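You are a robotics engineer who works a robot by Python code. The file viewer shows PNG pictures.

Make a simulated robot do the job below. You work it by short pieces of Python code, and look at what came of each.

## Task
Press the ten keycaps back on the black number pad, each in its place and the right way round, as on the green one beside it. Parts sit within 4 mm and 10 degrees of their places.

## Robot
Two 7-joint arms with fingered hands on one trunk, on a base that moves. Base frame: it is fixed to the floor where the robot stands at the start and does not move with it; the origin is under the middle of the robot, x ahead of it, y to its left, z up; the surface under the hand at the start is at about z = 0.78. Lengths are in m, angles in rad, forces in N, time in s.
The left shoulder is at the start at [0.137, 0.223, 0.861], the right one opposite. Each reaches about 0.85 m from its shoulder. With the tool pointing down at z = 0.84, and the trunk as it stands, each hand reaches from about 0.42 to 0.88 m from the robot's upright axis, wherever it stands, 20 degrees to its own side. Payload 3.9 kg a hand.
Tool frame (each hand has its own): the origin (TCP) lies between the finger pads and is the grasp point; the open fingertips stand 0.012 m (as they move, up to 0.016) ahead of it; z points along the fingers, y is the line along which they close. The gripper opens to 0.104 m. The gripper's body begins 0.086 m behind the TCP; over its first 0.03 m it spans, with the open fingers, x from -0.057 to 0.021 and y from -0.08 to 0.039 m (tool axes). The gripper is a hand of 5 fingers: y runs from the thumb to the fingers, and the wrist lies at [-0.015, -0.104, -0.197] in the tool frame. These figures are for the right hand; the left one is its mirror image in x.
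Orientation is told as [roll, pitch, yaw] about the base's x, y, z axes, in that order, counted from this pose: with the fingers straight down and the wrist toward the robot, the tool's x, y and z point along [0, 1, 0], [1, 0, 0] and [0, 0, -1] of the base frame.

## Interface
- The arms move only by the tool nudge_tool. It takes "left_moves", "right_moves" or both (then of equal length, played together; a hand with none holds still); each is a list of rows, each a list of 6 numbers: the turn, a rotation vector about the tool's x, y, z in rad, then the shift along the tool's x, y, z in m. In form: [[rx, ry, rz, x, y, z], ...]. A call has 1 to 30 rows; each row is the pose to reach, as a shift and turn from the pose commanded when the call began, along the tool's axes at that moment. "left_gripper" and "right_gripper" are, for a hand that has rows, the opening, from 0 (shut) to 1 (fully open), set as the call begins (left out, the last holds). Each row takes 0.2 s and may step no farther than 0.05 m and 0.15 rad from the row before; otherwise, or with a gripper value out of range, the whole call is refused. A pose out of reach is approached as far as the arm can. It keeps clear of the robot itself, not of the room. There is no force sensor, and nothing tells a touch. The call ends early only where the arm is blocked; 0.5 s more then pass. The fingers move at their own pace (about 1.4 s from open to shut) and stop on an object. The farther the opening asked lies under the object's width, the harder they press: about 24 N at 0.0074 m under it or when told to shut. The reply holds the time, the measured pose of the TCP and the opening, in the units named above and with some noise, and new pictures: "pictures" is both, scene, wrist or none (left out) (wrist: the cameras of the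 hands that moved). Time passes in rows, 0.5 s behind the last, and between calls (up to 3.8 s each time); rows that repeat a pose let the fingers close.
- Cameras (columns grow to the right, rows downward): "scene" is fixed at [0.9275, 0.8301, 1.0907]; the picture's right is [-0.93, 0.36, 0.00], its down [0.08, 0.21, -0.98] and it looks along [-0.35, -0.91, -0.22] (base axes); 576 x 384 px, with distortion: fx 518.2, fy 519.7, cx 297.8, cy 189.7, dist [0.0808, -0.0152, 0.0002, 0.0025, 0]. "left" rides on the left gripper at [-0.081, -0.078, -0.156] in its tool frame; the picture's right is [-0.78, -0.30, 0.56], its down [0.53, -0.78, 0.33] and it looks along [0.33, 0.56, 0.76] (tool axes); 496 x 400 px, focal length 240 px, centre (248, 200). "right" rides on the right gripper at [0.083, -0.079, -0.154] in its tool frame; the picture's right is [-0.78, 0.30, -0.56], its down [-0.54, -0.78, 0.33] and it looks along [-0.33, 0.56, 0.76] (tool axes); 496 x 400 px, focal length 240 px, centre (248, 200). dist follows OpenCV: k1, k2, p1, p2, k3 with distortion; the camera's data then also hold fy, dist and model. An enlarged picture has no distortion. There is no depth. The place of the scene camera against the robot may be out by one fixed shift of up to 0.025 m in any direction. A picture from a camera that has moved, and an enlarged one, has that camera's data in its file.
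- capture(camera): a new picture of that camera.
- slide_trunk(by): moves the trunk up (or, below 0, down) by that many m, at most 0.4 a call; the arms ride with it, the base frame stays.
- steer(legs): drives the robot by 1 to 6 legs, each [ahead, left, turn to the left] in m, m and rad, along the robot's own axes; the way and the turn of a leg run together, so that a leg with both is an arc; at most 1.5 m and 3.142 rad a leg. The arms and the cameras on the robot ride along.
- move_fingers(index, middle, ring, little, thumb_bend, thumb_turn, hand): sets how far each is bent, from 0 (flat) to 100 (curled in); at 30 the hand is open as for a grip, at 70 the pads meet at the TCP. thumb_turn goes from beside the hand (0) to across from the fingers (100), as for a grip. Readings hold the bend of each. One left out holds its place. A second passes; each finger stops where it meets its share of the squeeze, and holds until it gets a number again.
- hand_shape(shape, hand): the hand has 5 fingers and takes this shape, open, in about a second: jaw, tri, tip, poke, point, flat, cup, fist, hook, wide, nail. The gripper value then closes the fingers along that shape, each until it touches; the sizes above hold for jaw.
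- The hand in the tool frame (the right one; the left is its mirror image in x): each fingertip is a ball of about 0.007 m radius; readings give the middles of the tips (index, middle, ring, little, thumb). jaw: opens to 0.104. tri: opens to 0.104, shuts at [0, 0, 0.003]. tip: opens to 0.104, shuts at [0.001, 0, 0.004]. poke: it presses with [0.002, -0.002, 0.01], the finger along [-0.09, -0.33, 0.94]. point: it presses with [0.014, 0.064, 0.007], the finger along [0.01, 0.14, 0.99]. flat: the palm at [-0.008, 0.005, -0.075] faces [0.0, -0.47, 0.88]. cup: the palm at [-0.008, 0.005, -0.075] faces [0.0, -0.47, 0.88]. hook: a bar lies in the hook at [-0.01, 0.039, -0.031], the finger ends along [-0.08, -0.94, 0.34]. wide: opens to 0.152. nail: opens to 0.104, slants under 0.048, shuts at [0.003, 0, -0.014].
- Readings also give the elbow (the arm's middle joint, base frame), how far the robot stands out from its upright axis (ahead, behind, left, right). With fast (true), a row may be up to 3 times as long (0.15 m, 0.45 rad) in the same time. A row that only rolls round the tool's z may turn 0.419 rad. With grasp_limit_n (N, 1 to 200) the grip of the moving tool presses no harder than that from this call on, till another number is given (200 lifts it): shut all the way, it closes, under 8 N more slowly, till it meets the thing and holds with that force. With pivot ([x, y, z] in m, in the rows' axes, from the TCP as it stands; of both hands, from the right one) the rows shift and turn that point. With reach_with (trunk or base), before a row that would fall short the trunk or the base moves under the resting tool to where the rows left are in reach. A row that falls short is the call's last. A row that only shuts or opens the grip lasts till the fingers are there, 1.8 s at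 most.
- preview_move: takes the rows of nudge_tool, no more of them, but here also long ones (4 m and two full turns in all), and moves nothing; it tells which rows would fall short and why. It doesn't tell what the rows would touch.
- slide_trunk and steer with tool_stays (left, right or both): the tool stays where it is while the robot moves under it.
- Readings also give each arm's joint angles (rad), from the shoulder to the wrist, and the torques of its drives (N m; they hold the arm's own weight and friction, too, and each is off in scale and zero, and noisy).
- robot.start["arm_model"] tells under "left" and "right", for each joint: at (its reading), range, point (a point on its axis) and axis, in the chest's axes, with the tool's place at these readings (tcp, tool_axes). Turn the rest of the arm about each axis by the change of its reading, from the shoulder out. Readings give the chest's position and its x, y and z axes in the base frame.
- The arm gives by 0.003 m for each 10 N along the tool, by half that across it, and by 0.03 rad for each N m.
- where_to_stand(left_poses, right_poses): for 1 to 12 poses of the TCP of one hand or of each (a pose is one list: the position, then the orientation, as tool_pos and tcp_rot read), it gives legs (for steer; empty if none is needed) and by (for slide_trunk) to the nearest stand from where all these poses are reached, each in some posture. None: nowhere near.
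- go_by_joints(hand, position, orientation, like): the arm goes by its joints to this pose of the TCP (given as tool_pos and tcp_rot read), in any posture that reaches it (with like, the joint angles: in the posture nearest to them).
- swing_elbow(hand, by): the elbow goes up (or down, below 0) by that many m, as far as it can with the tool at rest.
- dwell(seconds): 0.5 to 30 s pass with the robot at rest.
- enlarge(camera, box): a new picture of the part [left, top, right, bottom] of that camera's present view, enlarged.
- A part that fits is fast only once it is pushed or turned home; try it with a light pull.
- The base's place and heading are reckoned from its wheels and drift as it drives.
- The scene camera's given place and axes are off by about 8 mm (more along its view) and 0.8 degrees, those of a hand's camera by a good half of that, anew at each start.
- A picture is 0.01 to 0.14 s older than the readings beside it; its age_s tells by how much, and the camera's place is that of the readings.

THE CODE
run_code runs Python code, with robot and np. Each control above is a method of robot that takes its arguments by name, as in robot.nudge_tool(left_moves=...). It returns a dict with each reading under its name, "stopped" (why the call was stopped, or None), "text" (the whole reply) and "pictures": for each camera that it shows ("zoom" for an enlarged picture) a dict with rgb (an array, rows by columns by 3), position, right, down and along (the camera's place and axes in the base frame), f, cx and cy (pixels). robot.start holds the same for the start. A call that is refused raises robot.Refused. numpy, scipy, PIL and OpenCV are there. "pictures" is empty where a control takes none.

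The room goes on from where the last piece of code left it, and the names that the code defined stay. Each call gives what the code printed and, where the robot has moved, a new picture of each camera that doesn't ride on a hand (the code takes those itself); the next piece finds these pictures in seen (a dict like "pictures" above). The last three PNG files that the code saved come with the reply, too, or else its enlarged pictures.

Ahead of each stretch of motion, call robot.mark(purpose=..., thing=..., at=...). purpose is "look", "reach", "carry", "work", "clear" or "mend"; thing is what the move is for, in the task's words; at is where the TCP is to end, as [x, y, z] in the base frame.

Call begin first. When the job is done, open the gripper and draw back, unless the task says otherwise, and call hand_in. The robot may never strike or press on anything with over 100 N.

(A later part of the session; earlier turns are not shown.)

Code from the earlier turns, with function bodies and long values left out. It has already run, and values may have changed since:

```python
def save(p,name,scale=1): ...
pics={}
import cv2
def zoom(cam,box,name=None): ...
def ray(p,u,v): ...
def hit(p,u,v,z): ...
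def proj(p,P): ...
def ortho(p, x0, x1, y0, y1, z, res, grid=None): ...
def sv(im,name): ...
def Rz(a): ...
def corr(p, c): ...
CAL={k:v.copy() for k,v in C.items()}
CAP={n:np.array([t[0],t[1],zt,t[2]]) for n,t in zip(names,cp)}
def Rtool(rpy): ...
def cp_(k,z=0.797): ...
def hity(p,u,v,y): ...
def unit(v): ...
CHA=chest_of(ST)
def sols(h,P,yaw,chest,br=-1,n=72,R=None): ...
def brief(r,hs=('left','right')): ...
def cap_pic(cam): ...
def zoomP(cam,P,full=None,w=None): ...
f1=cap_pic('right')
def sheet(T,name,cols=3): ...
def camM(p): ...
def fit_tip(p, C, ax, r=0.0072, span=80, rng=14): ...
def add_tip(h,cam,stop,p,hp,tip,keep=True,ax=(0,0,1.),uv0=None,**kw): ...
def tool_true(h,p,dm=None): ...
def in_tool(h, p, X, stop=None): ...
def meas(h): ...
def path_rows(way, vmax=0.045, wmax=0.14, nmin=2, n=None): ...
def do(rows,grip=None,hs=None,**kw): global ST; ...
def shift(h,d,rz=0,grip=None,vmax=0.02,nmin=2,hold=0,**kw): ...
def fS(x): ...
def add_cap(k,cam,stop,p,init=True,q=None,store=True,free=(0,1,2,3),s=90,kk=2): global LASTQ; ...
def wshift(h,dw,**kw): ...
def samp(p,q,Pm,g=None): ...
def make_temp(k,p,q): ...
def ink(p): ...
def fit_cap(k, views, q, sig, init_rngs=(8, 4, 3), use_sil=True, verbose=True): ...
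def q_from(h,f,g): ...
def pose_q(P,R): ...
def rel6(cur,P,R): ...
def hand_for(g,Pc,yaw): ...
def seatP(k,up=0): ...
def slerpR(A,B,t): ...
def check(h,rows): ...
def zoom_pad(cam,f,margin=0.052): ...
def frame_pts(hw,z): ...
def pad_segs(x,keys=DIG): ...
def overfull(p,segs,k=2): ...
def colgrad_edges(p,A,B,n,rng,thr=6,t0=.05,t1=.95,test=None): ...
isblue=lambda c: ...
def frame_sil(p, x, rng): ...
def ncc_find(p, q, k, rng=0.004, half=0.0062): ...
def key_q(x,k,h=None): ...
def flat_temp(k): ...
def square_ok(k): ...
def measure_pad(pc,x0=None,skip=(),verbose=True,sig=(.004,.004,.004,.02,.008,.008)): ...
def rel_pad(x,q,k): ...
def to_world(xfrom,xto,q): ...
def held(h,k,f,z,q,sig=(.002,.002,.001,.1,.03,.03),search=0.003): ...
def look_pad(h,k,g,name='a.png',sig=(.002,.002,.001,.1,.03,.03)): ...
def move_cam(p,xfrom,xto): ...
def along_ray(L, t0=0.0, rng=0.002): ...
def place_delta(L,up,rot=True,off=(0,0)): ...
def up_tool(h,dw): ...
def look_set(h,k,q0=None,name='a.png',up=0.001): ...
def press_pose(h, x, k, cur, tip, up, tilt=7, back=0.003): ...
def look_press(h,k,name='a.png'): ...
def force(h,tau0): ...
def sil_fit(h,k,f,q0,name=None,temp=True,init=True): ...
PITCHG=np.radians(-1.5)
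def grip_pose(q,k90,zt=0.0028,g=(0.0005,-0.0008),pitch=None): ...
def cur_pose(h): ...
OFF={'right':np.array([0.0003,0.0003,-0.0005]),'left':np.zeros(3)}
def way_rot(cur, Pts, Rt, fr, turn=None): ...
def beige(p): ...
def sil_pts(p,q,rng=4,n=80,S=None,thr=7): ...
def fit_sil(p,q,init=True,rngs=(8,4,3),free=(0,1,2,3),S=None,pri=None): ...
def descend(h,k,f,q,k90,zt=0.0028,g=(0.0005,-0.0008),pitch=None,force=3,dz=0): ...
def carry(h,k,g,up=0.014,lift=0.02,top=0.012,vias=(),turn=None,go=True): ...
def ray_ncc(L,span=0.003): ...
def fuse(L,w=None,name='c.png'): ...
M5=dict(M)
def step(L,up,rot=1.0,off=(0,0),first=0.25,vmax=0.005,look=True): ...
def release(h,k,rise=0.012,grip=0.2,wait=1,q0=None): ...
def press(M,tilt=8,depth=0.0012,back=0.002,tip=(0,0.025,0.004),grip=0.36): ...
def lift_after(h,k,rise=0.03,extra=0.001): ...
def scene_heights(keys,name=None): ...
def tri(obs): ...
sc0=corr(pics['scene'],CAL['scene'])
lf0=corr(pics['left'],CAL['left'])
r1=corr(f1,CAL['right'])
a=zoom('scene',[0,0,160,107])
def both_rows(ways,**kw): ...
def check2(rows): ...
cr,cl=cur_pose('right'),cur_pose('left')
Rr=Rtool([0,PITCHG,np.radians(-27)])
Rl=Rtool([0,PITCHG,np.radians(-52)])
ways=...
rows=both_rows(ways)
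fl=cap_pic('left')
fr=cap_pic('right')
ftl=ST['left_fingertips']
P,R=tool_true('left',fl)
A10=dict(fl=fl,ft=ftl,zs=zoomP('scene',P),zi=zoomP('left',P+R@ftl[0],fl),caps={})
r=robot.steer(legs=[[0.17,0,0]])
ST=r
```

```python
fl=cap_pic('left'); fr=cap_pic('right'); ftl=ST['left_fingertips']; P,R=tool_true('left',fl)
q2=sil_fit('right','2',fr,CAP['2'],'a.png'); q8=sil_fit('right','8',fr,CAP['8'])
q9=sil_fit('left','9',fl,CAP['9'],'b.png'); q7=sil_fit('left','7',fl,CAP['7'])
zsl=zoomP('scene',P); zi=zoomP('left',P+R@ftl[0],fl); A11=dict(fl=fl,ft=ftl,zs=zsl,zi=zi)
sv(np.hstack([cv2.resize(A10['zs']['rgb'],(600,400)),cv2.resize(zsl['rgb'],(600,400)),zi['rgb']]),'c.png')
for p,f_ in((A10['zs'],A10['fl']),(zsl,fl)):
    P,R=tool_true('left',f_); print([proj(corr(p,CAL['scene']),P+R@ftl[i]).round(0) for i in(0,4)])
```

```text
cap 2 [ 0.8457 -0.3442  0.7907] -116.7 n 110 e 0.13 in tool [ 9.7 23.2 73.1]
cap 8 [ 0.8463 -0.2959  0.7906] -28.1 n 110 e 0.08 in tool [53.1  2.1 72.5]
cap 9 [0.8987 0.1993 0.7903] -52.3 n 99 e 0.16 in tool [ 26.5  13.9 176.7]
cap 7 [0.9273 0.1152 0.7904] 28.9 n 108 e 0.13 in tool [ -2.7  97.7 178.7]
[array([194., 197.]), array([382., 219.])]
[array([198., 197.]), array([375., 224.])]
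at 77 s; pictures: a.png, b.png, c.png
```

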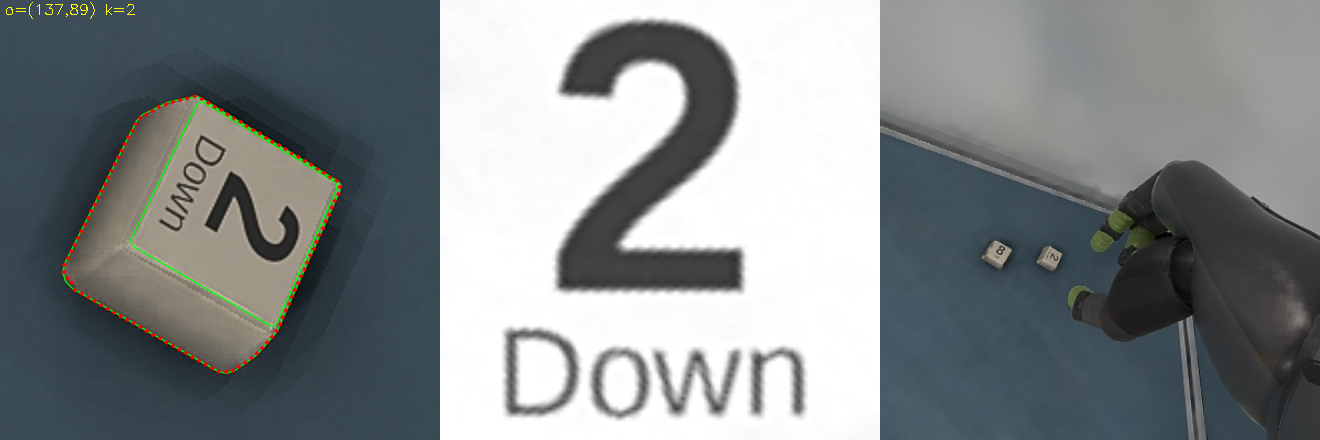

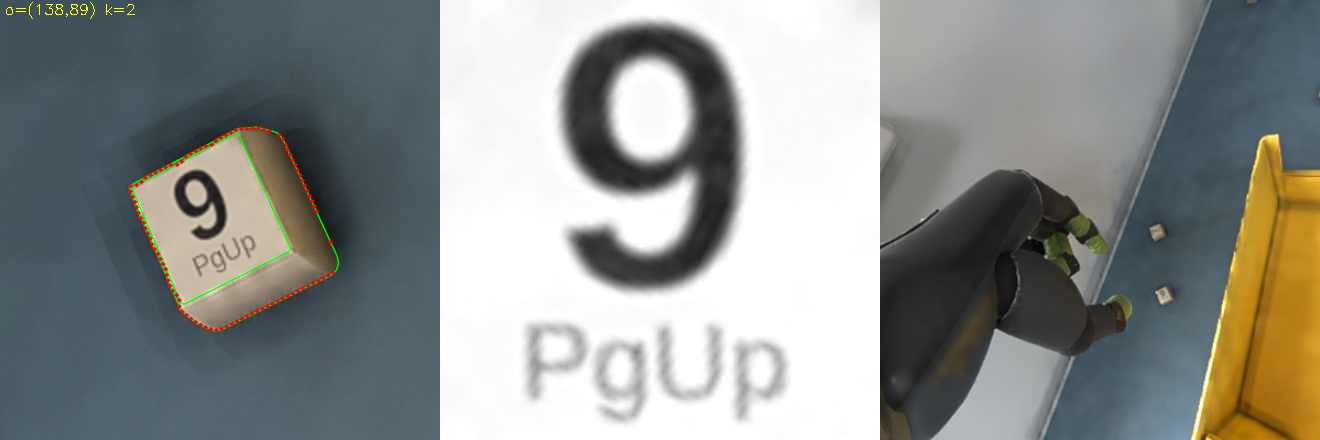

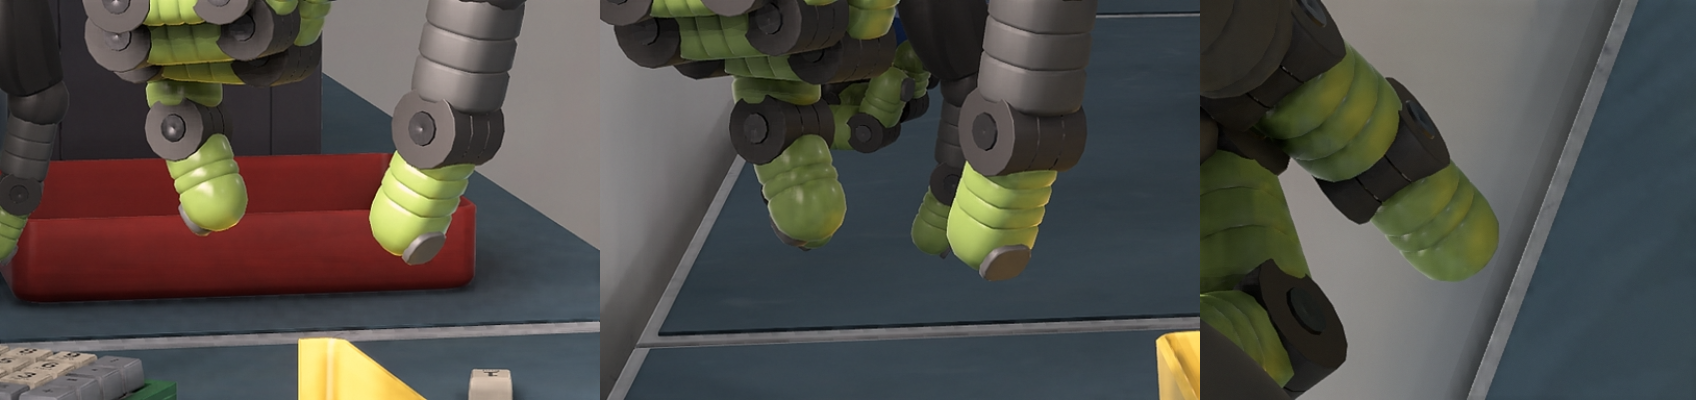

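```python
prr=corr(fr,CAL['right']); A,B=hit(prr,45,122,0.7805),hit(prr,240,196,0.7805); nrm=unit(np.cross(B-A,[0,0,1.])); nrm*=np.sign(nrm[0]); print('wall foot distance from cap 2',nrm@(A-q2[:3]),A,B)
sv(ortho(prr,0.80,0.95,-0.38,-0.24,0.7805,0.00025,0.02),'a.png')
cr,cl=tool_true('right',fr),tool_true('left',fl)
Pr,Rr=grip_pose(q2,1); Pl,Rl=grip_pose(q9,0,g=(-0.0005,-0.0008)); Pr=Pr+[-0.002,0,0.024]; Pl=Pl+[0,0,0.026]
ways={'right':way_rot(cr,[Pr],Rr,[1]),'left':way_rot(cl,[[Pl[0]-0.006,Pl[1],0.905],Pl],Rl,[1,1])}
rows=both_rows(ways,vmax=0.03); check2(rows)
```

```text
wall foot distance from cap 2 0.06604616582617495 [ 0.9396 -0.2008  0.7805] [ 0.9019 -0.4033  0.7805]
preview ['every row is in reach'] [8, 8]
at 77 s; pictures: scene, a.png
```

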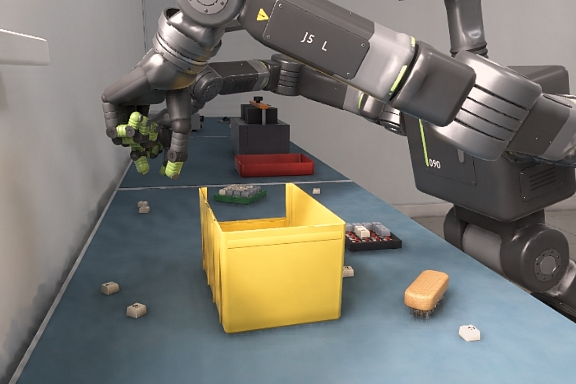

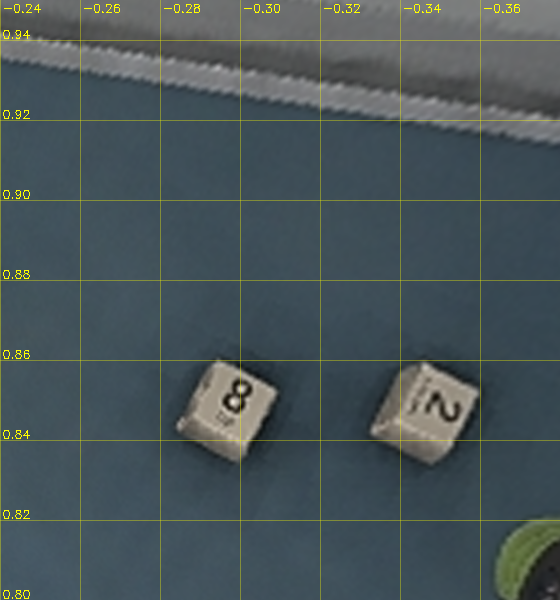

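```python
robot.mark(purpose='reach',thing='keycaps 9 and 2',at=[0.899,0.199,0.794])
r=do(rows)
fl=cap_pic('left'); fr=cap_pic('right'); ftl=ST['left_fingertips']; P,R=tool_true('left',fl)
q2=sil_fit('right','2',fr,q2,'a.png'); q9=sil_fit('left','9',fl,q9,'b.png')
zsl=zoomP('scene',P-[0,0,0.012]); zi=zoomP('left',P+R@ftl[0],fl); A12=dict(fl=fl,ft=ftl,zs=zsl,zi=zi,q9=q9)
T=[add_tip('left','left',12,zi,fl,ftl[0],keep=False,ax=(0,-.4,1)),add_tip('left','scene',12,zsl,fl,ftl[0],keep=False,ax=(0,-.4,1),rng=24,span=85),add_tip('left','scene',12,zsl,fl,ftl[4],keep=False,ax=(0,.4,1),rng=24,span=85)]
T.append(add_cap('9','scene',12,zsl,store=False,free=(0,1,3))); q9s=LASTQ
sheet(T,'c.png',4)
```

```text
t 79.3 stopped None
right [ 0.8432 -0.3447  0.8168] [ -0.2  -1.7 -26.7] gap 0.0289 idx [-0.0004, 0.0223, 0.0038] th [-0.0002, -0.0222, 0.0035]
   q [2.119, 0.846, -1.95, 1.48, 1.136, -1.145, 1.234] E [0.4754, -0.4561, 1.054] tau [15.47, -2.55, 6.57, -1.64, -0.68, 0.31, -0.02]
left [0.9012 0.2    0.8174] [ -0.2  -1.4 -51.9] gap 0.0326 idx [0.0004, 0.0247, 0.004] th [0.0003, -0.0243, 0.0032]
   q [1.744, 0.483, -1.237, 0.791, 1.717, -1.185, -0.681] E [0.548, 0.3582, 0.971] tau [19.1, -0.05, 5.32, 1.87, 0.3, 0.54, 0.26]
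["left joints allow a turn about the tool's z of: [0.175, -2.269]", "right joints allow a turn about the tool's z of: [1.571, -1.745]"]
cap 2 [ 0.8466 -0.3443  0.79  ] -116.7 n 96 e 0.02 in tool [ 1.2  0.  26.2]
cap 9 [0.8985 0.2001 0.7922] -52.2 n 83 e 0.04 in tool [-1.5 -2.  25.7]
left left r 6.81 off(tool mm) [ 2.1 -3.9  1.4] 41
left scene r 6.98 off(tool mm) [-0.  -0.7  1.2] 41
left scene r 5.81 off(tool mm) [1.9 1.1 1. ] 39
9 scene [0.9004 0.1977 0.7908] -52.3 110 0.26
at 79 s; pictures: scene, a.png, b.png, c.png
```

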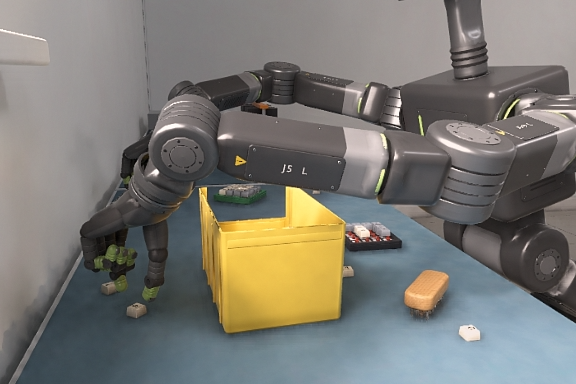

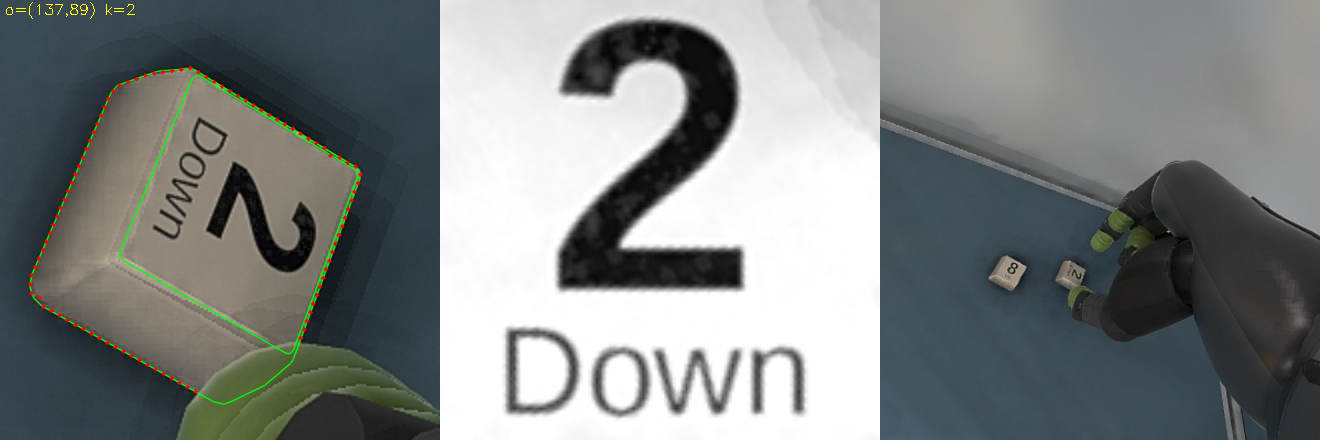

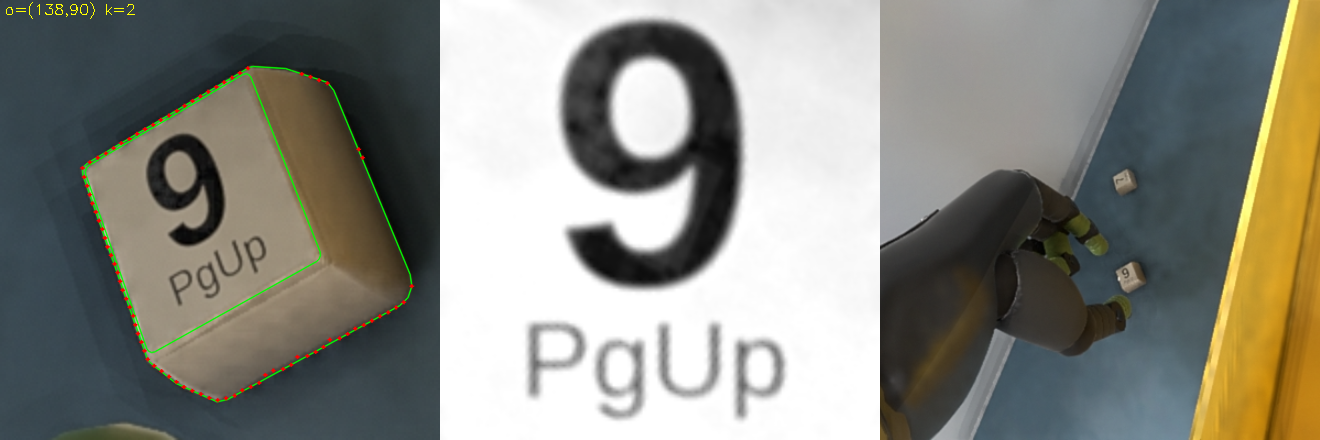

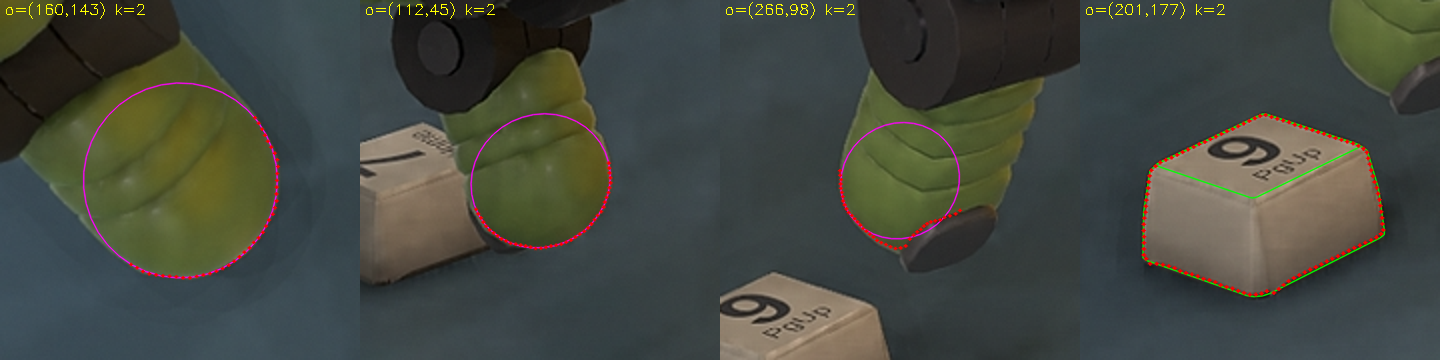

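```python
def tip_C(h,cam,p,hp,tip,**kw):
    P,R=tool_true(h,hp); pc=corr(p,CAL[cam]); C0=P+R@np.array(tip); uv,r,pts,C=fit_tip(pc,C0,R@unit([0,-.4,1]),**kw); return C,pc
P,R=tool_true('left',fl)
Ch,pch=tip_C('left','left',zi,fl,ftl[0]); Cs,pcs=tip_C('left','scene',zsl,fl,ftl[0],rng=24,span=85)
uh=unit(Ch-pch['position']); us=unit(Cs-pcs['position'])
# cap minus index ball, from each camera, each free along its own line of sight
dh=q9[:3]-Ch; ds=q9s[:3]-Cs
sol=np.linalg.lstsq(np.c_[-uh,us],ds-dh,rcond=None)[0]; d_=dh-uh*sol[0]; print('t (mm)',sol*1e3,'miss',(d_-(ds-us*sol[1]))*1e3)
print('cap in true tool frame',(R.T@d_+ftl[0])*1e3)
offL=R.T@(Ch+uh*sol[0]-P)-ftl[0]; print('offset of tool frame as the left camera sees it',offL*1e3)
```

```text
t (mm) [-2.9022 -1.8726] miss [ 0.1599 -0.0623  0.141 ]
cap in true tool frame [-2.46    3.2818 26.5085]
offset of tool frame as the left camera sees it [ 0.9476 -5.2657 -0.8264]
at 79 s; pictures: none, as the robot has not moved
```

```python
CAL['left']=CAL['left'].copy(); CAL['left'][:3]-=camM(fl).T@(R@offL)
fl=cap_pic('left'); fr=cap_pic('right')
q9=sil_fit('left','9',fl,np.r_[q9[:3]-R@offL,q9[3]],init=False); q2=sil_fit('right','2',fr,q2,init=False)
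def descend2(jobs,force=3):
    ways={}; G0={}
    for h,(k,f,q,k90,zt) in jobs.items():
        g=(0.0005 if h=='right' else -0.0005,-0.0005); cur=tool_true(h,f); Pg,Rg=grip_pose(q,k90,zt,g); dl=rel6(cur,Pg,Rg); print(h,'delta',dl)
        ways[h]=[dl*[.9,.9,.9,.9,.9,.6],dl]; G0[h]=(np.array([g[0],g[1],zt]),Rg.T@Rz(q[3]))
    do(both_rows(ways,vmax=0.012,nmin=4)); do({h:np.zeros((1,6)) for h in jobs},{h:0 for h in jobs},grasp_limit_n=force)
    out={}; T=[]
    for h,(k,f,q,k90,zt) in jobs.items():
        f2=cap_pic(h); qp=q_from(h,f2,G0[h]); z=zoomP(h,qp[:3],f2); q2_,out[h],im=held(h,k,f2,z,qp,sig=(.003,.003,.002,.1,.02,.02),search=0.004); T.append(im)
    sheet(T,'b.png',len(T)); return out
robot.mark(purpose='reach',thing='keycaps 9 and 2',at=[0.901,0.197,0.794])
GH=descend2({'left':('9',fl,q9,0,0.003),'right':('2',fr,q2,1,0.0028)})
save(zoomP('scene',q9s[:3]),'c.png')
```

```text
cap 9 [0.901  0.1954 0.7915] -52.2 n 81 e 0.14 in tool [-2.5  3.3 26.5]
cap 2 [ 0.8466 -0.3443  0.79  ] -116.7 n 96 e 0.03 in tool [ 1.2  0.  26.2]
left delta [-0.0018  0.0028  0.0045 -0.002   0.0038  0.0235]
right delta [0.0047 0.0026 0.0012 0.0007 0.0005 0.0234]
t 80.8 stopped None
left [0.9016 0.1944 0.7936] [  0.1  -1.7 -52.4] gap 0.0326 idx [0.0004, 0.0247, 0.004] th [0.0003, -0.0243, 0.0032]
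   q [1.693, 0.469, -1.229, 0.778, 1.71, -1.145, -0.714] E [0.5492, 0.354, 0.9603] tau [19.63, -0.41, 5.27, 2.08, 0.33, 0.57, 0.27]
right [ 0.8444 -0.3433  0.7938] [  0.2  -1.1 -26.9] gap 0.0289 idx [-0.0004, 0.0223, 0.0038] th [-0.0002, -0.0222, 0.0035]
   q [2.077, 0.84, -1.976, 1.466, 1.122, -1.094, 1.264] E [0.478, -0.4579, 1.044] tau [15.75, -2.55, 6.69, -1.86, -0.56, 0.2, -0.02]
["left joints allow a turn about the tool's z of: [0.175, -2.269]", "right joints allow a turn about the tool's z of: [1.571, -1.745]"]
t 82.3 stopped None
left [0.9019 0.1946 0.794 ] [  0.1  -1.7 -52.4] gap 0.0093 idx [-0.0011, 0.0117, 0.0045] th [-0.0002, -0.0149, 0.0031]
   q [1.695, 0.469, -1.229, 0.778, 1.71, -1.147, -0.712] E [0.5492, 0.354, 0.9603] tau [19.33, -0.02, 5.32, 2.16, 0.32, 0.56, 0.29]
right [ 0.8447 -0.3446  0.7931] [  0.2  -1.1 -26.9] gap 0.0064 idx [0.0013, 0.0103, 0.0051] th [-0.0007, -0.0153, 0.0038]
   q [2.079, 0.84, -1.974, 1.466, 1.122, -1.096, 1.262] E [0.4728, -0.4539, 1.0448] tau [15.56, -2.18, 6.31, -1.62, -0.5, 0.19, -0.06]
["left joints allow a turn about the tool's z of: [0.175, -2.269]", "right joints allow a turn about the tool's z of: [1.571, -1.745]"]
cap 9 [0.9034 0.194  0.7921] [-55.3  -0.    0.6] sd [0.14 0.02 0.2 ] [0.1 0.2 0.2] n [(30, 983)] rms 0.4
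   ncc 0.89 in tool [-1.73  0.08  3.65] tilt [179.8  -2.5  92.9]
cap 2 [ 0.845  -0.3428  0.791 ] [-115.3   -0.    -0. ] sd [0.03 0.08 0.12] [0.1 0.2 0.1] n [(44, 1015)] rms 0.28
   ncc 0.86 in tool [ 0.23 -1.49  3.2 ] tilt [178.8   0.3 178.6]
at 82 s; pictures: scene, b.png, c.png
```

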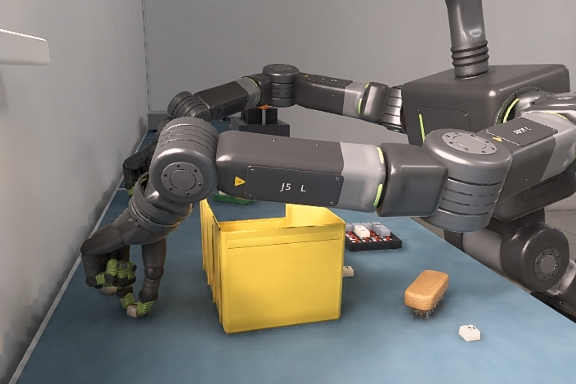

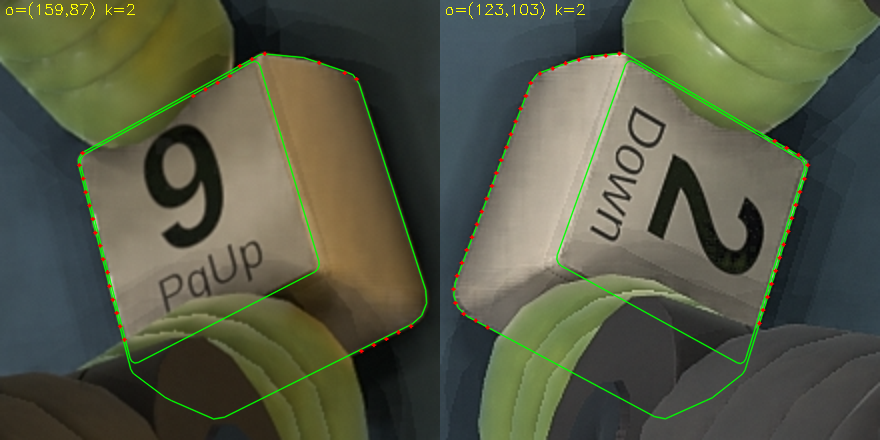

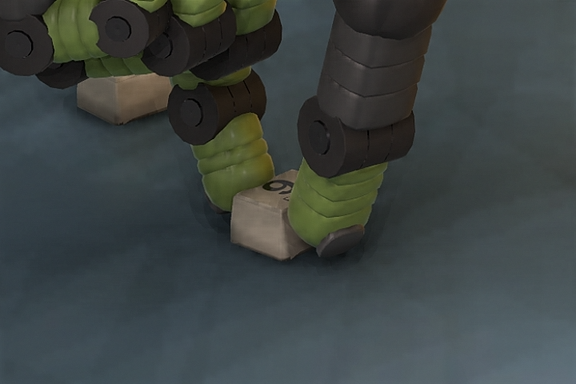

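```python
cr,cl=meas('right'),meas('left')
ways={'right':[rel6(cr,cr[0]+[0,0,0.02],cr[1]),rel6(cr,cr[0]+[-0.025,0,0.06],cr[1])],'left':[rel6(cl,cl[0]+[0,0,0.03],cl[1]),rel6(cl,cl[0]+[-0.025,0,0.152],cl[1])]}
rows=both_rows(ways,vmax=0.035)
robot.mark(purpose='carry',thing='keycaps 9 and 2',at=[0.517,0.036,0.812])
if check2(rows): r=do(rows)
T=[]
for h,k in(('left','9'),('right','2')):
    f2=cap_pic(h); qp=q_from(h,f2,GH[h]); z=zoomP(h,qp[:3],f2); _,GH[h],im=held(h,k,f2,z,qp); T.append(im)
sheet(T,'a.png',2)
for dx in(0,0.04,0.07):
    ch=(CHA[0]+[dx,0,0],CHA[1]); o=[]
    for h,lab,P_,y in[('left','9@',seatP('9',.004),-9),('left','4@',seatP('4',.004),-9),('left','4@H',seatP('4',.004),81),('left','0@',seatP('0',.004),-9),('left','0@f',seatP('0',.004),-189),('right','2@',seatP('2',.004),81),('right','1@',seatP('1',.004),-9),('right','3@',seatP('3',.004),-9),('right','1',cp_('1'),66.5),('right','3',cp_('3'),-55.6),('right','3',cp_('3'),34.4),('left','4',cp_('4'),-102),('left','4',cp_('4'),-12),('left','0',cp_('0'),-6.5),('left','0',cp_('0'),-186.5)]:
        S=sols(h,P_,y,ch,-1,36); b=max(S,key=lambda s:s[2]) if S else None; o.append(f"{h[0]}{lab}({y}):"+('-' if b is None else f'{b[2]:.2f}'))
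    print(dx,' '.join(o))
```

```text
preview ['every row is in reach'] [7, 7]
t 84.2 stopped None
right [ 0.8198 -0.3438  0.8536] [  0.2  -1.1 -26.9] gap 0.0062 idx [0.0014, 0.0123, 0.0053] th [-0.0007, -0.0153, 0.0038]
   q [2.183, 0.906, -1.92, 1.567, 1.173, -1.229, 1.216] E [0.4545, -0.4685, 1.0662] tau [14.92, -3.52, 6.98, -1.72, -0.56, 0.31, -0.07]
left [0.8778 0.1936 0.9477] [  0.1  -1.7 -52.4] gap 0.0093 idx [-0.0011, 0.0117, 0.0045] th [-0.0002, -0.0149, 0.0031]
   q [1.939, 0.49, -1.201, 0.834, 1.719, -1.375, -0.559] E [0.5397, 0.3618, 1.0369] tau [19.06, -1.35, 5.53, 1.48, 0.26, 0.55, 0.32]
["left joints allow a turn about the tool's z of: [0.349, -2.269]", "right joints allow a turn about the tool's z of: [1.745, -2.094]"]
cap 9 [0.876  0.1922 0.9449] [-55.3  -0.9   1.4] sd [0.11 0.01 0.16] [0.1 0.2 0.2] n [(48, 976)] rms 0.39
   ncc 0.93 in tool [-2.03 -0.13  3.12] tilt [179.   -3.3  92.9]
cap 2 [ 0.8191 -0.3438  0.8511] [-114.7   -0.3   -0.4] sd [0.03 0.07 0.11] [0.1 0.2 0.1] n [(46, 1016)] rms 0.31
   ncc 0.87 in tool [ 0.24 -1.44  3.52] tilt [178.6   0.6 178. ]
0 l9@(-9):0.50 l4@(-9):0.39 l4@H(81):0.30 l0@(-9):0.25 l0@f(-189):0.30 r2@(81):0.78 r1@(-9):0.43 r3@(-9):0.50 r1(66.5):0.54 r3(-55.6):- r3(34.4):0.67 l4(-102):0.61 l4(-12):0.67 l0(-6.5):0.66 l0(-186.5):-
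0.04 l9@(-9):0.36 l4@(-9):0.25 l4@H(81):0.21 l0@(-9):0.12 l0@f(-189):0.35 r2@(81):0.62 r1@(-9):0.39 r3@(-9):0.49 r1(66.5):0.42 r3(-55.6):0.37 r3(34.4):0.80 l4(-102):0.65 l4(-12):0.51 l0(-6.5):0.52 l0(-186.5):0.06
0.07 l9@(-9):0.26 l4@(-9):0.16 l4@H(81):0.20 l0@(-9):0.03 l0@f(-189):0.36 r2@(81):0.52 r1@(-9):0.38 r3@(-9):0.41 r1(66.5):0.33 r3(-55.6):0.42 r3(34.4):0.88 l4(-102):0.71 l4(-12):0.39 l0(-6.5):0.42 l0(-186.5):0.11
at 84 s; pictures: scene, a.png
```

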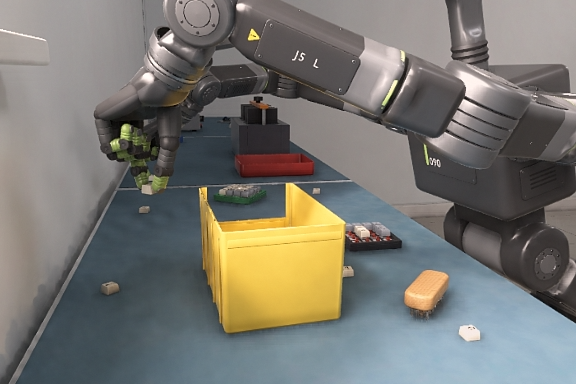

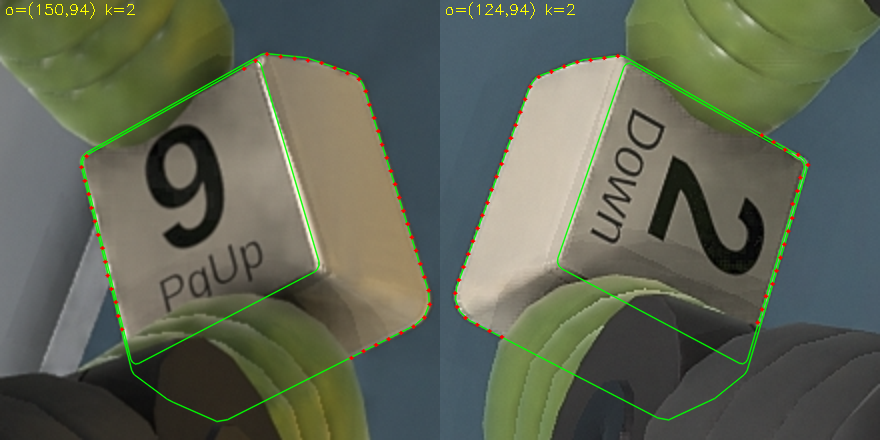

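```python
r=robot.steer(legs=[[-0.14,0,0]]); ST=r; brief(r); print(r['robot x, y, heading'])
OFF['left']=np.zeros(3)
rows=carry('left','9',GH['left'],up=0.017,lift=0.0005,top=0.02,vias=[[0.60,0.11,0.935]],go=False)
cur=cur_pose('left'); print(np.array([cur[0]+cur[1]@x[3:] for x in rows]).round(3))
```

```text
t 86.2 stopped None
left [0.7388 0.1942 0.9475] [  0.1  -1.7 -52.4] gap 0.0093 idx [-0.0011, 0.0117, 0.0045] th [-0.0002, -0.0149, 0.0031]
   q [1.939, 0.489, -1.201, 0.831, 1.719, -1.375, -0.562] E [0.403, 0.3609, 1.0359] tau [19.23, -0.6, 5.43, 2.12, 0.26, 0.56, 0.35]
right [ 0.6824 -0.3446  0.8522] [  0.3  -1.1 -26.7] gap 0.0066 idx [0.0004, 0.0113, 0.0048] th [0.0008, -0.0148, 0.0038]
   q [2.183, 0.902, -1.92, 1.566, 1.173, -1.227, 1.215] E [0.3175, -0.4662, 1.0657] tau [15.64, -2.4, 6.7, -1.31, -0.63, 0.18, 0.01]
[0.0296, 0.002, 0.001]
preview: every row is in reach 12
[[0.737 0.193 0.948]
 [0.73  0.188 0.948]
 [0.704 0.173 0.947]
 [0.67  0.154 0.944]
 [0.633 0.132 0.94 ]
 [0.603 0.112 0.936]
 [0.58  0.094 0.923]
 [0.559 0.075 0.896]
 [0.541 0.058 0.865]
 [0.526 0.045 0.841]
 [0.519 0.039 0.83 ]
 [0.517 0.037 0.827]]
at 86 s; pictures: scene
```

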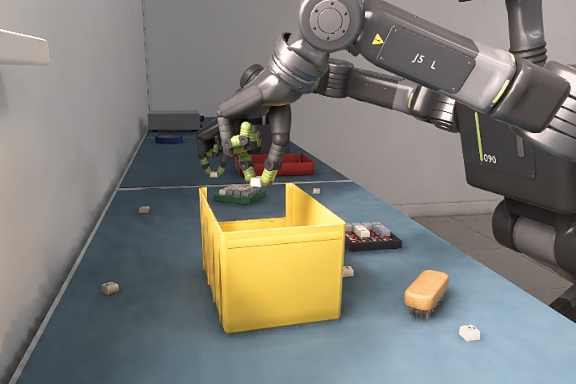

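```python
robot.mark(purpose='carry',thing='keycap 9',at=[0.517,0.036,0.818])
r=do({'left':rows})
L=fuse(look_pad('left','9',GH['left'])); sv(np.hstack([L['zp']['rgb'],cv2.resize(L['zs']['rgb'],(600,400))]),'b.png')
```

```text
t 89.1 stopped None
left [0.517  0.037  0.8267] [ 0.8 -3.2 -5.7] gap 0.0093 idx [-0.0011, 0.0117, 0.0045] th [-0.0002, -0.0149, 0.0031]
   q [1.866, 0.506, -1.518, 2.157, 0.939, -1.599, 1.524] E [0.405, 0.3667, 1.0068] tau [13.62, -0.92, 7.06, -0.23, -0.9, 0.09, 0.29]
["left joints allow a turn about the tool's z of: [4.189, -2.094]"]
pad [0.5036 0.0562 0.7929] [-8.42  0.26 -0.24] sd [0.06 0.12 0.16] {'*': 0.05, '-': 0.02, '+': 0.04, '=': 0.07, '.': 0.05} sq 16 frame [22, 18]
cap 9 [0.518  0.0346 0.8233] [-8.9 -0.1 -0. ] sd [0.12 0.1  0.2 ] [0.2 0.2 0.3] n [(47, 969)] rms 0.42
   ncc 0.8 in tool [-1.89  0.01  3.46] tilt [179.   -3.2  93.1]
>> cap vs seat (mm) [-1.47 -0.08 16.12] yaw,tilt [-0.4 -0.4  0.2]
digit: ray shift mm -0.1 ncc 0.79 seen 0.85 -> vs seat [-1.51 -0.13 16.2 ]
ray shift mm 0.27 n 69 med 0.24 -> vs seat [-1.37  0.03 15.9 ]
== fused [-1.4  -0.   15.97] [-0.4 -0.4  0.2] in tool [-1.8  0.1  3.6]
at 89 s; pictures: scene, a.png, b.png
```

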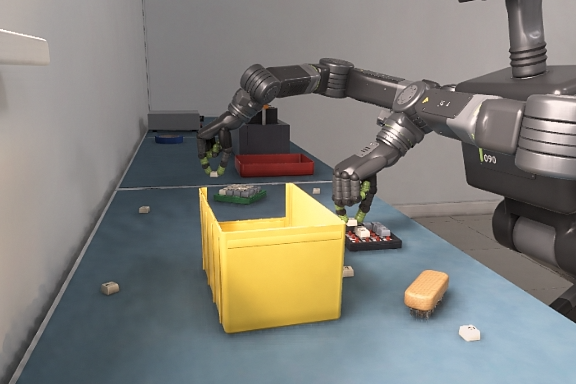

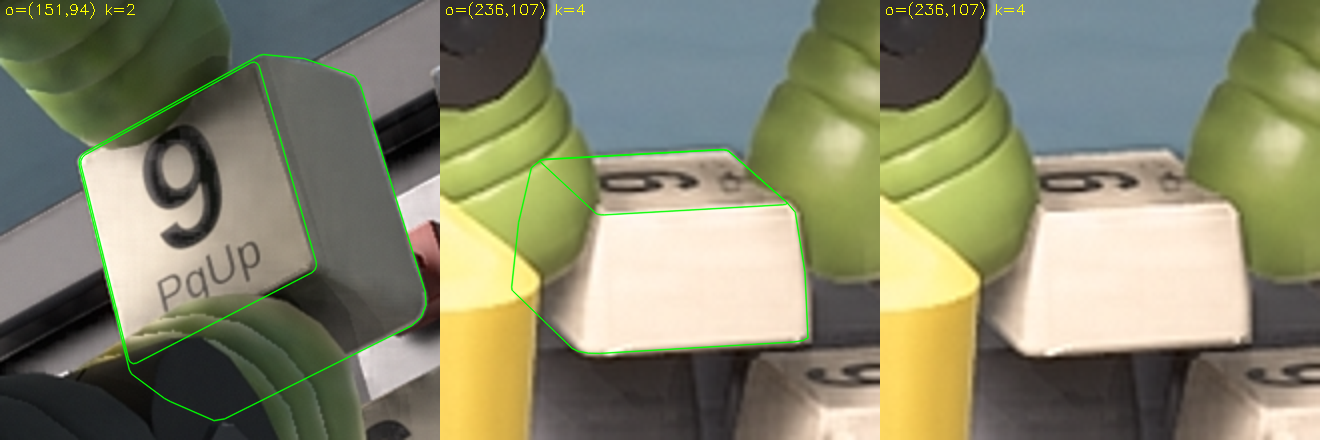

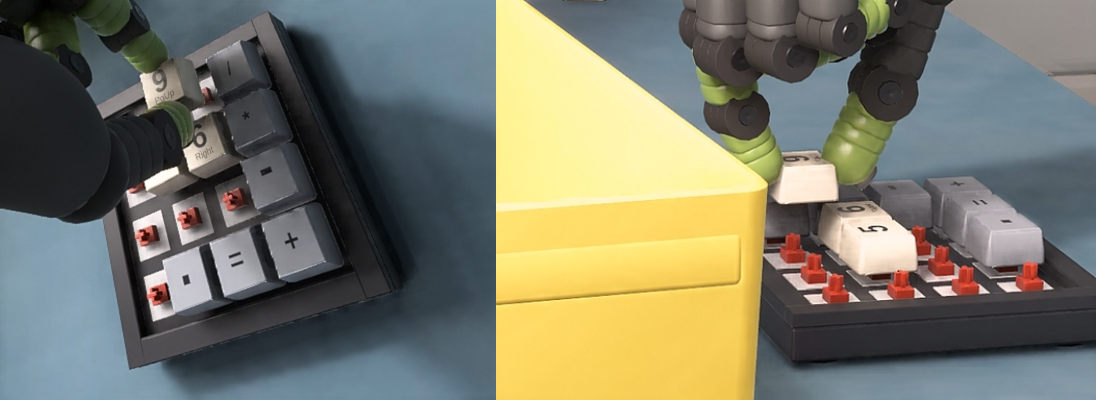

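```python
L=step(L,0.0058,rot=0.5,off=(0,0.0001),first=0.2,vmax=0.004)
```

```text
t 90.3 stopped None
left [0.5175 0.0359 0.817 ] [ 1.1 -3.7 -5.8] gap 0.0093 idx [-0.0011, 0.0117, 0.0045] th [-0.0002, -0.0149, 0.0031]
   q [1.848, 0.501, -1.536, 2.159, 0.904, -1.597, 1.531] E [0.4057, 0.3645, 0.9998] tau [13.19, -0.92, 6.49, 0.58, -1.06, 0.02, 0.38]
["left joints allow a turn about the tool's z of: [4.189, -2.094]"]
pad [0.505  0.0571 0.7932] [-8.39  0.32 -0.2 ] sd [0.06 0.11 0.14] {'*': 0.05, '-': 0.04, '+': 0.05, '=': 0.08, '.': 0.03} sq 16 frame [22, 18]
cap 9 [0.5205 0.0346 0.8144] [-8.9  0.4 -0.2] sd [0.14 0.11 0.24] [0.2 0.2 0.3] n [(41, 971)] rms 0.41
   ncc 0.8 in tool [-1.83  0.1   3.58] tilt [179.1  -3.4  93.1]
>> cap vs seat (mm) [-0.33 -0.83  6.99] yaw,tilt [-0.5  0.1  0. ]
digit: ray shift mm -0.1 ncc 0.83 seen 0.86 -> vs seat [-0.37 -0.88  7.07]
ray shift mm 0.24 n 67 med 0.25 -> vs seat [-0.23 -0.73  6.8 ]
== fused [-0.33 -0.83  6.99] [-0.5  0.1  0. ] in tool [-1.8  0.1  3.6]
at 90 s; pictures: scene, a.png
```

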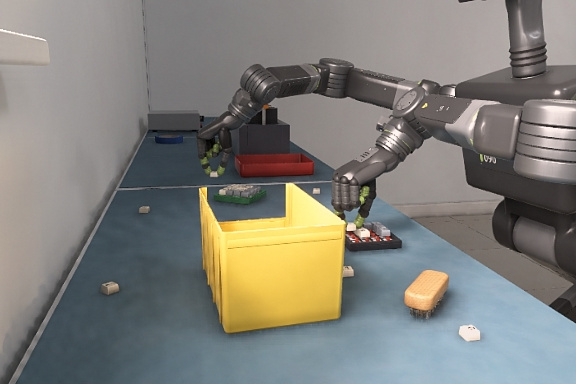

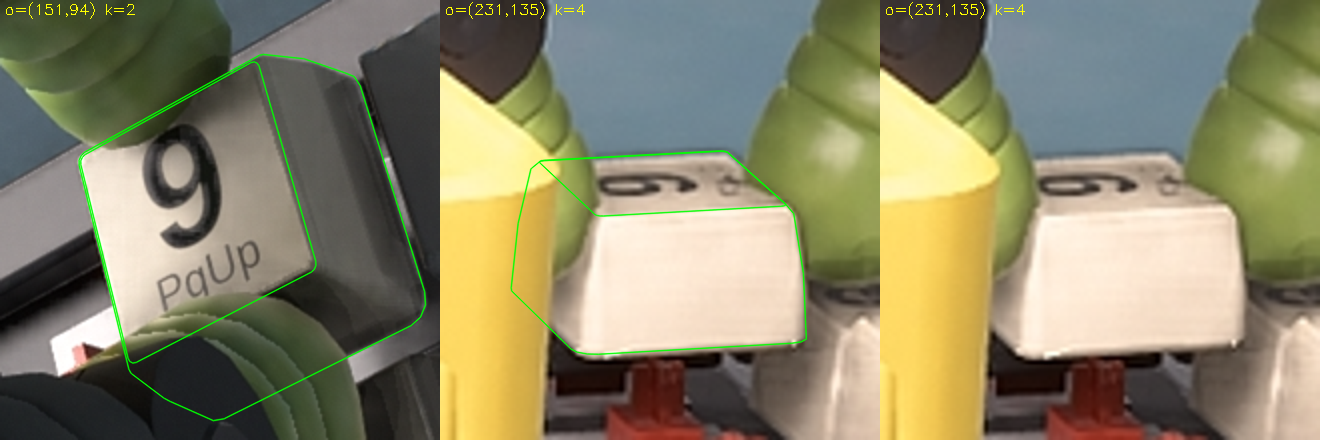

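```python
L=step(L,0.0048,rot=0,first=0.5,vmax=0.003)
```

```text
t 91.1 stopped None
left [0.5186 0.0365 0.817 ] [ 1.1 -3.7 -5.8] gap 0.0094 idx [-0.0011, 0.0117, 0.0045] th [-0.0011, -0.0146, 0.0028]
   q [1.845, 0.506, -1.536, 2.159, 0.902, -1.592, 1.529] E [0.4061, 0.3667, 0.9998] tau [12.02, -0.67, 4.69, -0.23, -0.85, -0.23, 0.3]
["left joints allow a turn about the tool's z of: [4.189, -2.094]"]
pad [0.5032 0.0565 0.7924] [-8.37  0.24 -0.21] sd [0.06 0.12 0.16] {'*': 0.06, '-': 0.01, '+': 0.05, '=': 0.1, '.': 0.03} sq 17 frame [20, 18]
cap 9 [0.5189 0.0346 0.813 ] [-6.9 -0.2 -0.3] sd [0.13 0.11 0.23] [0.2 0.2 0.3] n [(40, 977)] rms 0.47
   ncc 0.77 in tool [-2.19  0.16  3.62] tilt [178.7  -3.3  91.2]
>> cap vs seat (mm) [-0.22 -0.24  6.28] yaw,tilt [ 1.4 -0.4 -0.1]
digit: ray shift mm -0.2 ncc 0.78 seen 0.85 -> vs seat [-0.3  -0.33  6.44]
ray shift mm 0.14 n 66 med 0.26 -> vs seat [-0.16 -0.18  6.17]
== fused [-0.17 -0.2   6.2 ] [ 1.4 -0.4 -0.1] in tool [-2.2  0.2  3.7]
at 91 s; pictures: scene, a.png
```

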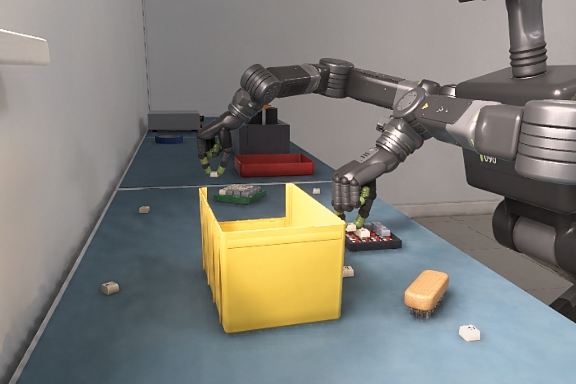

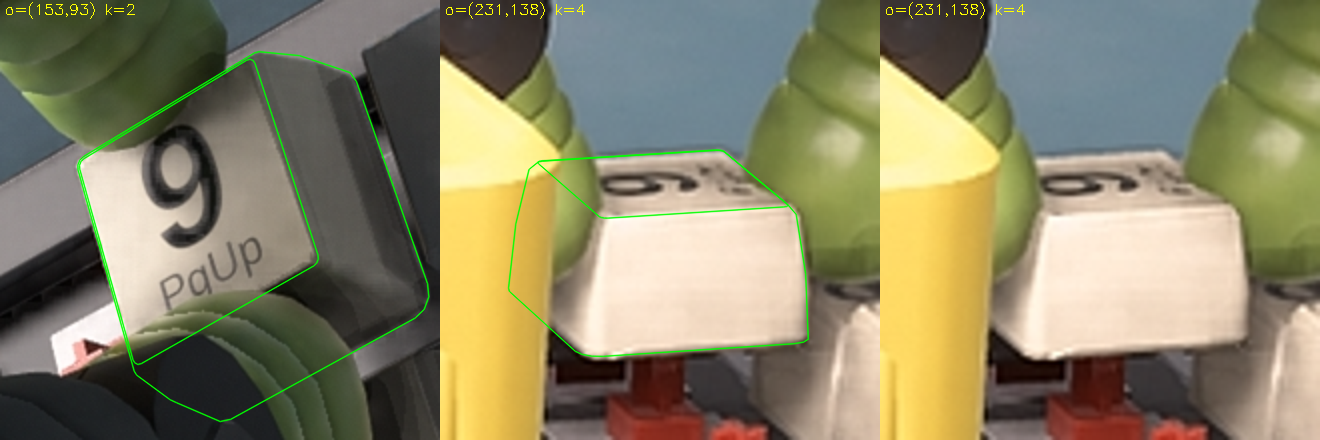

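```python
r=wshift('left',[0,0,0.0012],nmin=1)
L=fuse(look_pad('left','9',L['g']))
```

```text
t 91.4 stopped None
left [0.5184 0.0364 0.817 ] [ 1.1 -3.5 -5.7] gap 0.0094 idx [-0.0011, 0.0117, 0.0045] th [-0.0011, -0.0146, 0.0028]
   q [1.845, 0.504, -1.536, 2.159, 0.902, -1.593, 1.529] E [0.4078, 0.3649, 0.9993] tau [13.16, 0.07, 5.61, -0.12, -0.65, -0.21, 0.25]
["left joints allow a turn about the tool's z of: [4.189, -2.094]"]
pad [0.5032 0.0566 0.7925] [-8.37  0.26 -0.18] sd [0.06 0.12 0.15] {'*': 0.04, '-': 0.02, '+': 0.06, '=': 0.09, '.': 0.03} sq 16 frame [21, 18]
cap 9 [0.5188 0.0344 0.8131] [-7.5  0.1  0.1] sd [0.14 0.11 0.23] [0.2 0.2 0.3] n [(40, 962)] rms 0.4
   ncc 0.77 in tool [-2.13  0.19  3.5 ] tilt [179.   -3.6  91.7]
>> cap vs seat (mm) [-0.34 -0.5   6.31] yaw,tilt [ 0.9 -0.1  0.3]
digit: ray shift mm -0.0 ncc 0.8 seen 0.84 -> vs seat [-0.34 -0.5   6.31]
ray shift mm 0.28 n 66 med 0.22 -> vs seat [-0.23 -0.38  6.09]
== fused [-0.26 -0.41  6.16] [ 0.9 -0.1  0.3] in tool [-2.   0.3  3.7]
at 91 s; pictures: scene, a.png
```

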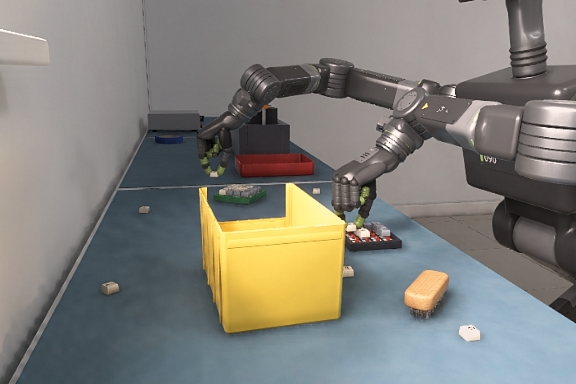

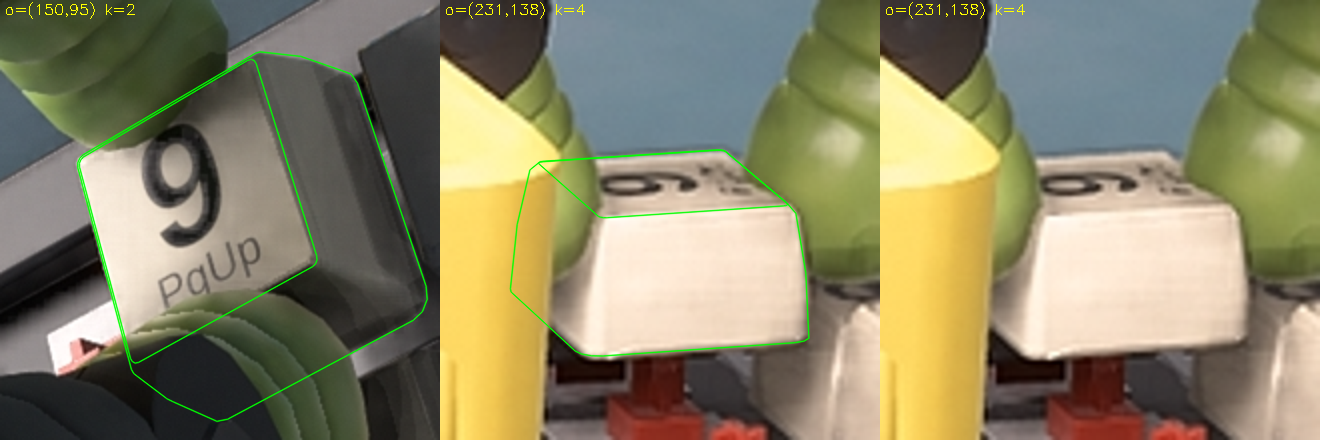

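```python
robot.mark(purpose='work',thing='keycap 9',at=[0.518,0.036,0.817])
r=do({'left':np.zeros((1,6))},{'left':0.19})
M=look_set('left','9'); _=ray_ncc(M)
```

```text
t 93.0 stopped None
left [0.5197 0.0387 0.8175] [ 1.1 -3.6 -5.7] gap 0.0191 idx [-0.0008, 0.0176, 0.0047] th [-0.0015, -0.0193, 0.0025]
   q [1.847, 0.506, -1.536, 2.159, 0.902, -1.593, 1.529] E [0.4078, 0.3649, 0.9993] tau [12.85, -0.04, 5.28, 0.59, -0.22, -0.13, 0.21]
["left joints allow a turn about the tool's z of: [4.189, -2.094]"]
pad [0.5032 0.057  0.7927] [-8.36  0.22 -0.13] sd [0.05 0.1  0.13] {'/': 0.16, '*': 0.05, '-': 0.04, '+': 0.04, '=': 0.08, '.': 0.04} sq 20 frame [28, 17]
cap 9 [0.5195 0.0355 0.807 ] [-10.1   0.2  -0. ] sd [0.16 0.13 0.28] [0.2 0.3 0.3] n [(38, 1056)] rms 0.38
>> ncc 0.91 cap vs seat (mm) [0.28 0.21 0.04] yaw,tilt [-1.7 -0.   0.1]
digit: ray shift mm -1.4 ncc 0.86 seen 1.0 -> vs seat [-0.27 -0.39  1.18]
at 93 s; pictures: scene, a.png
```

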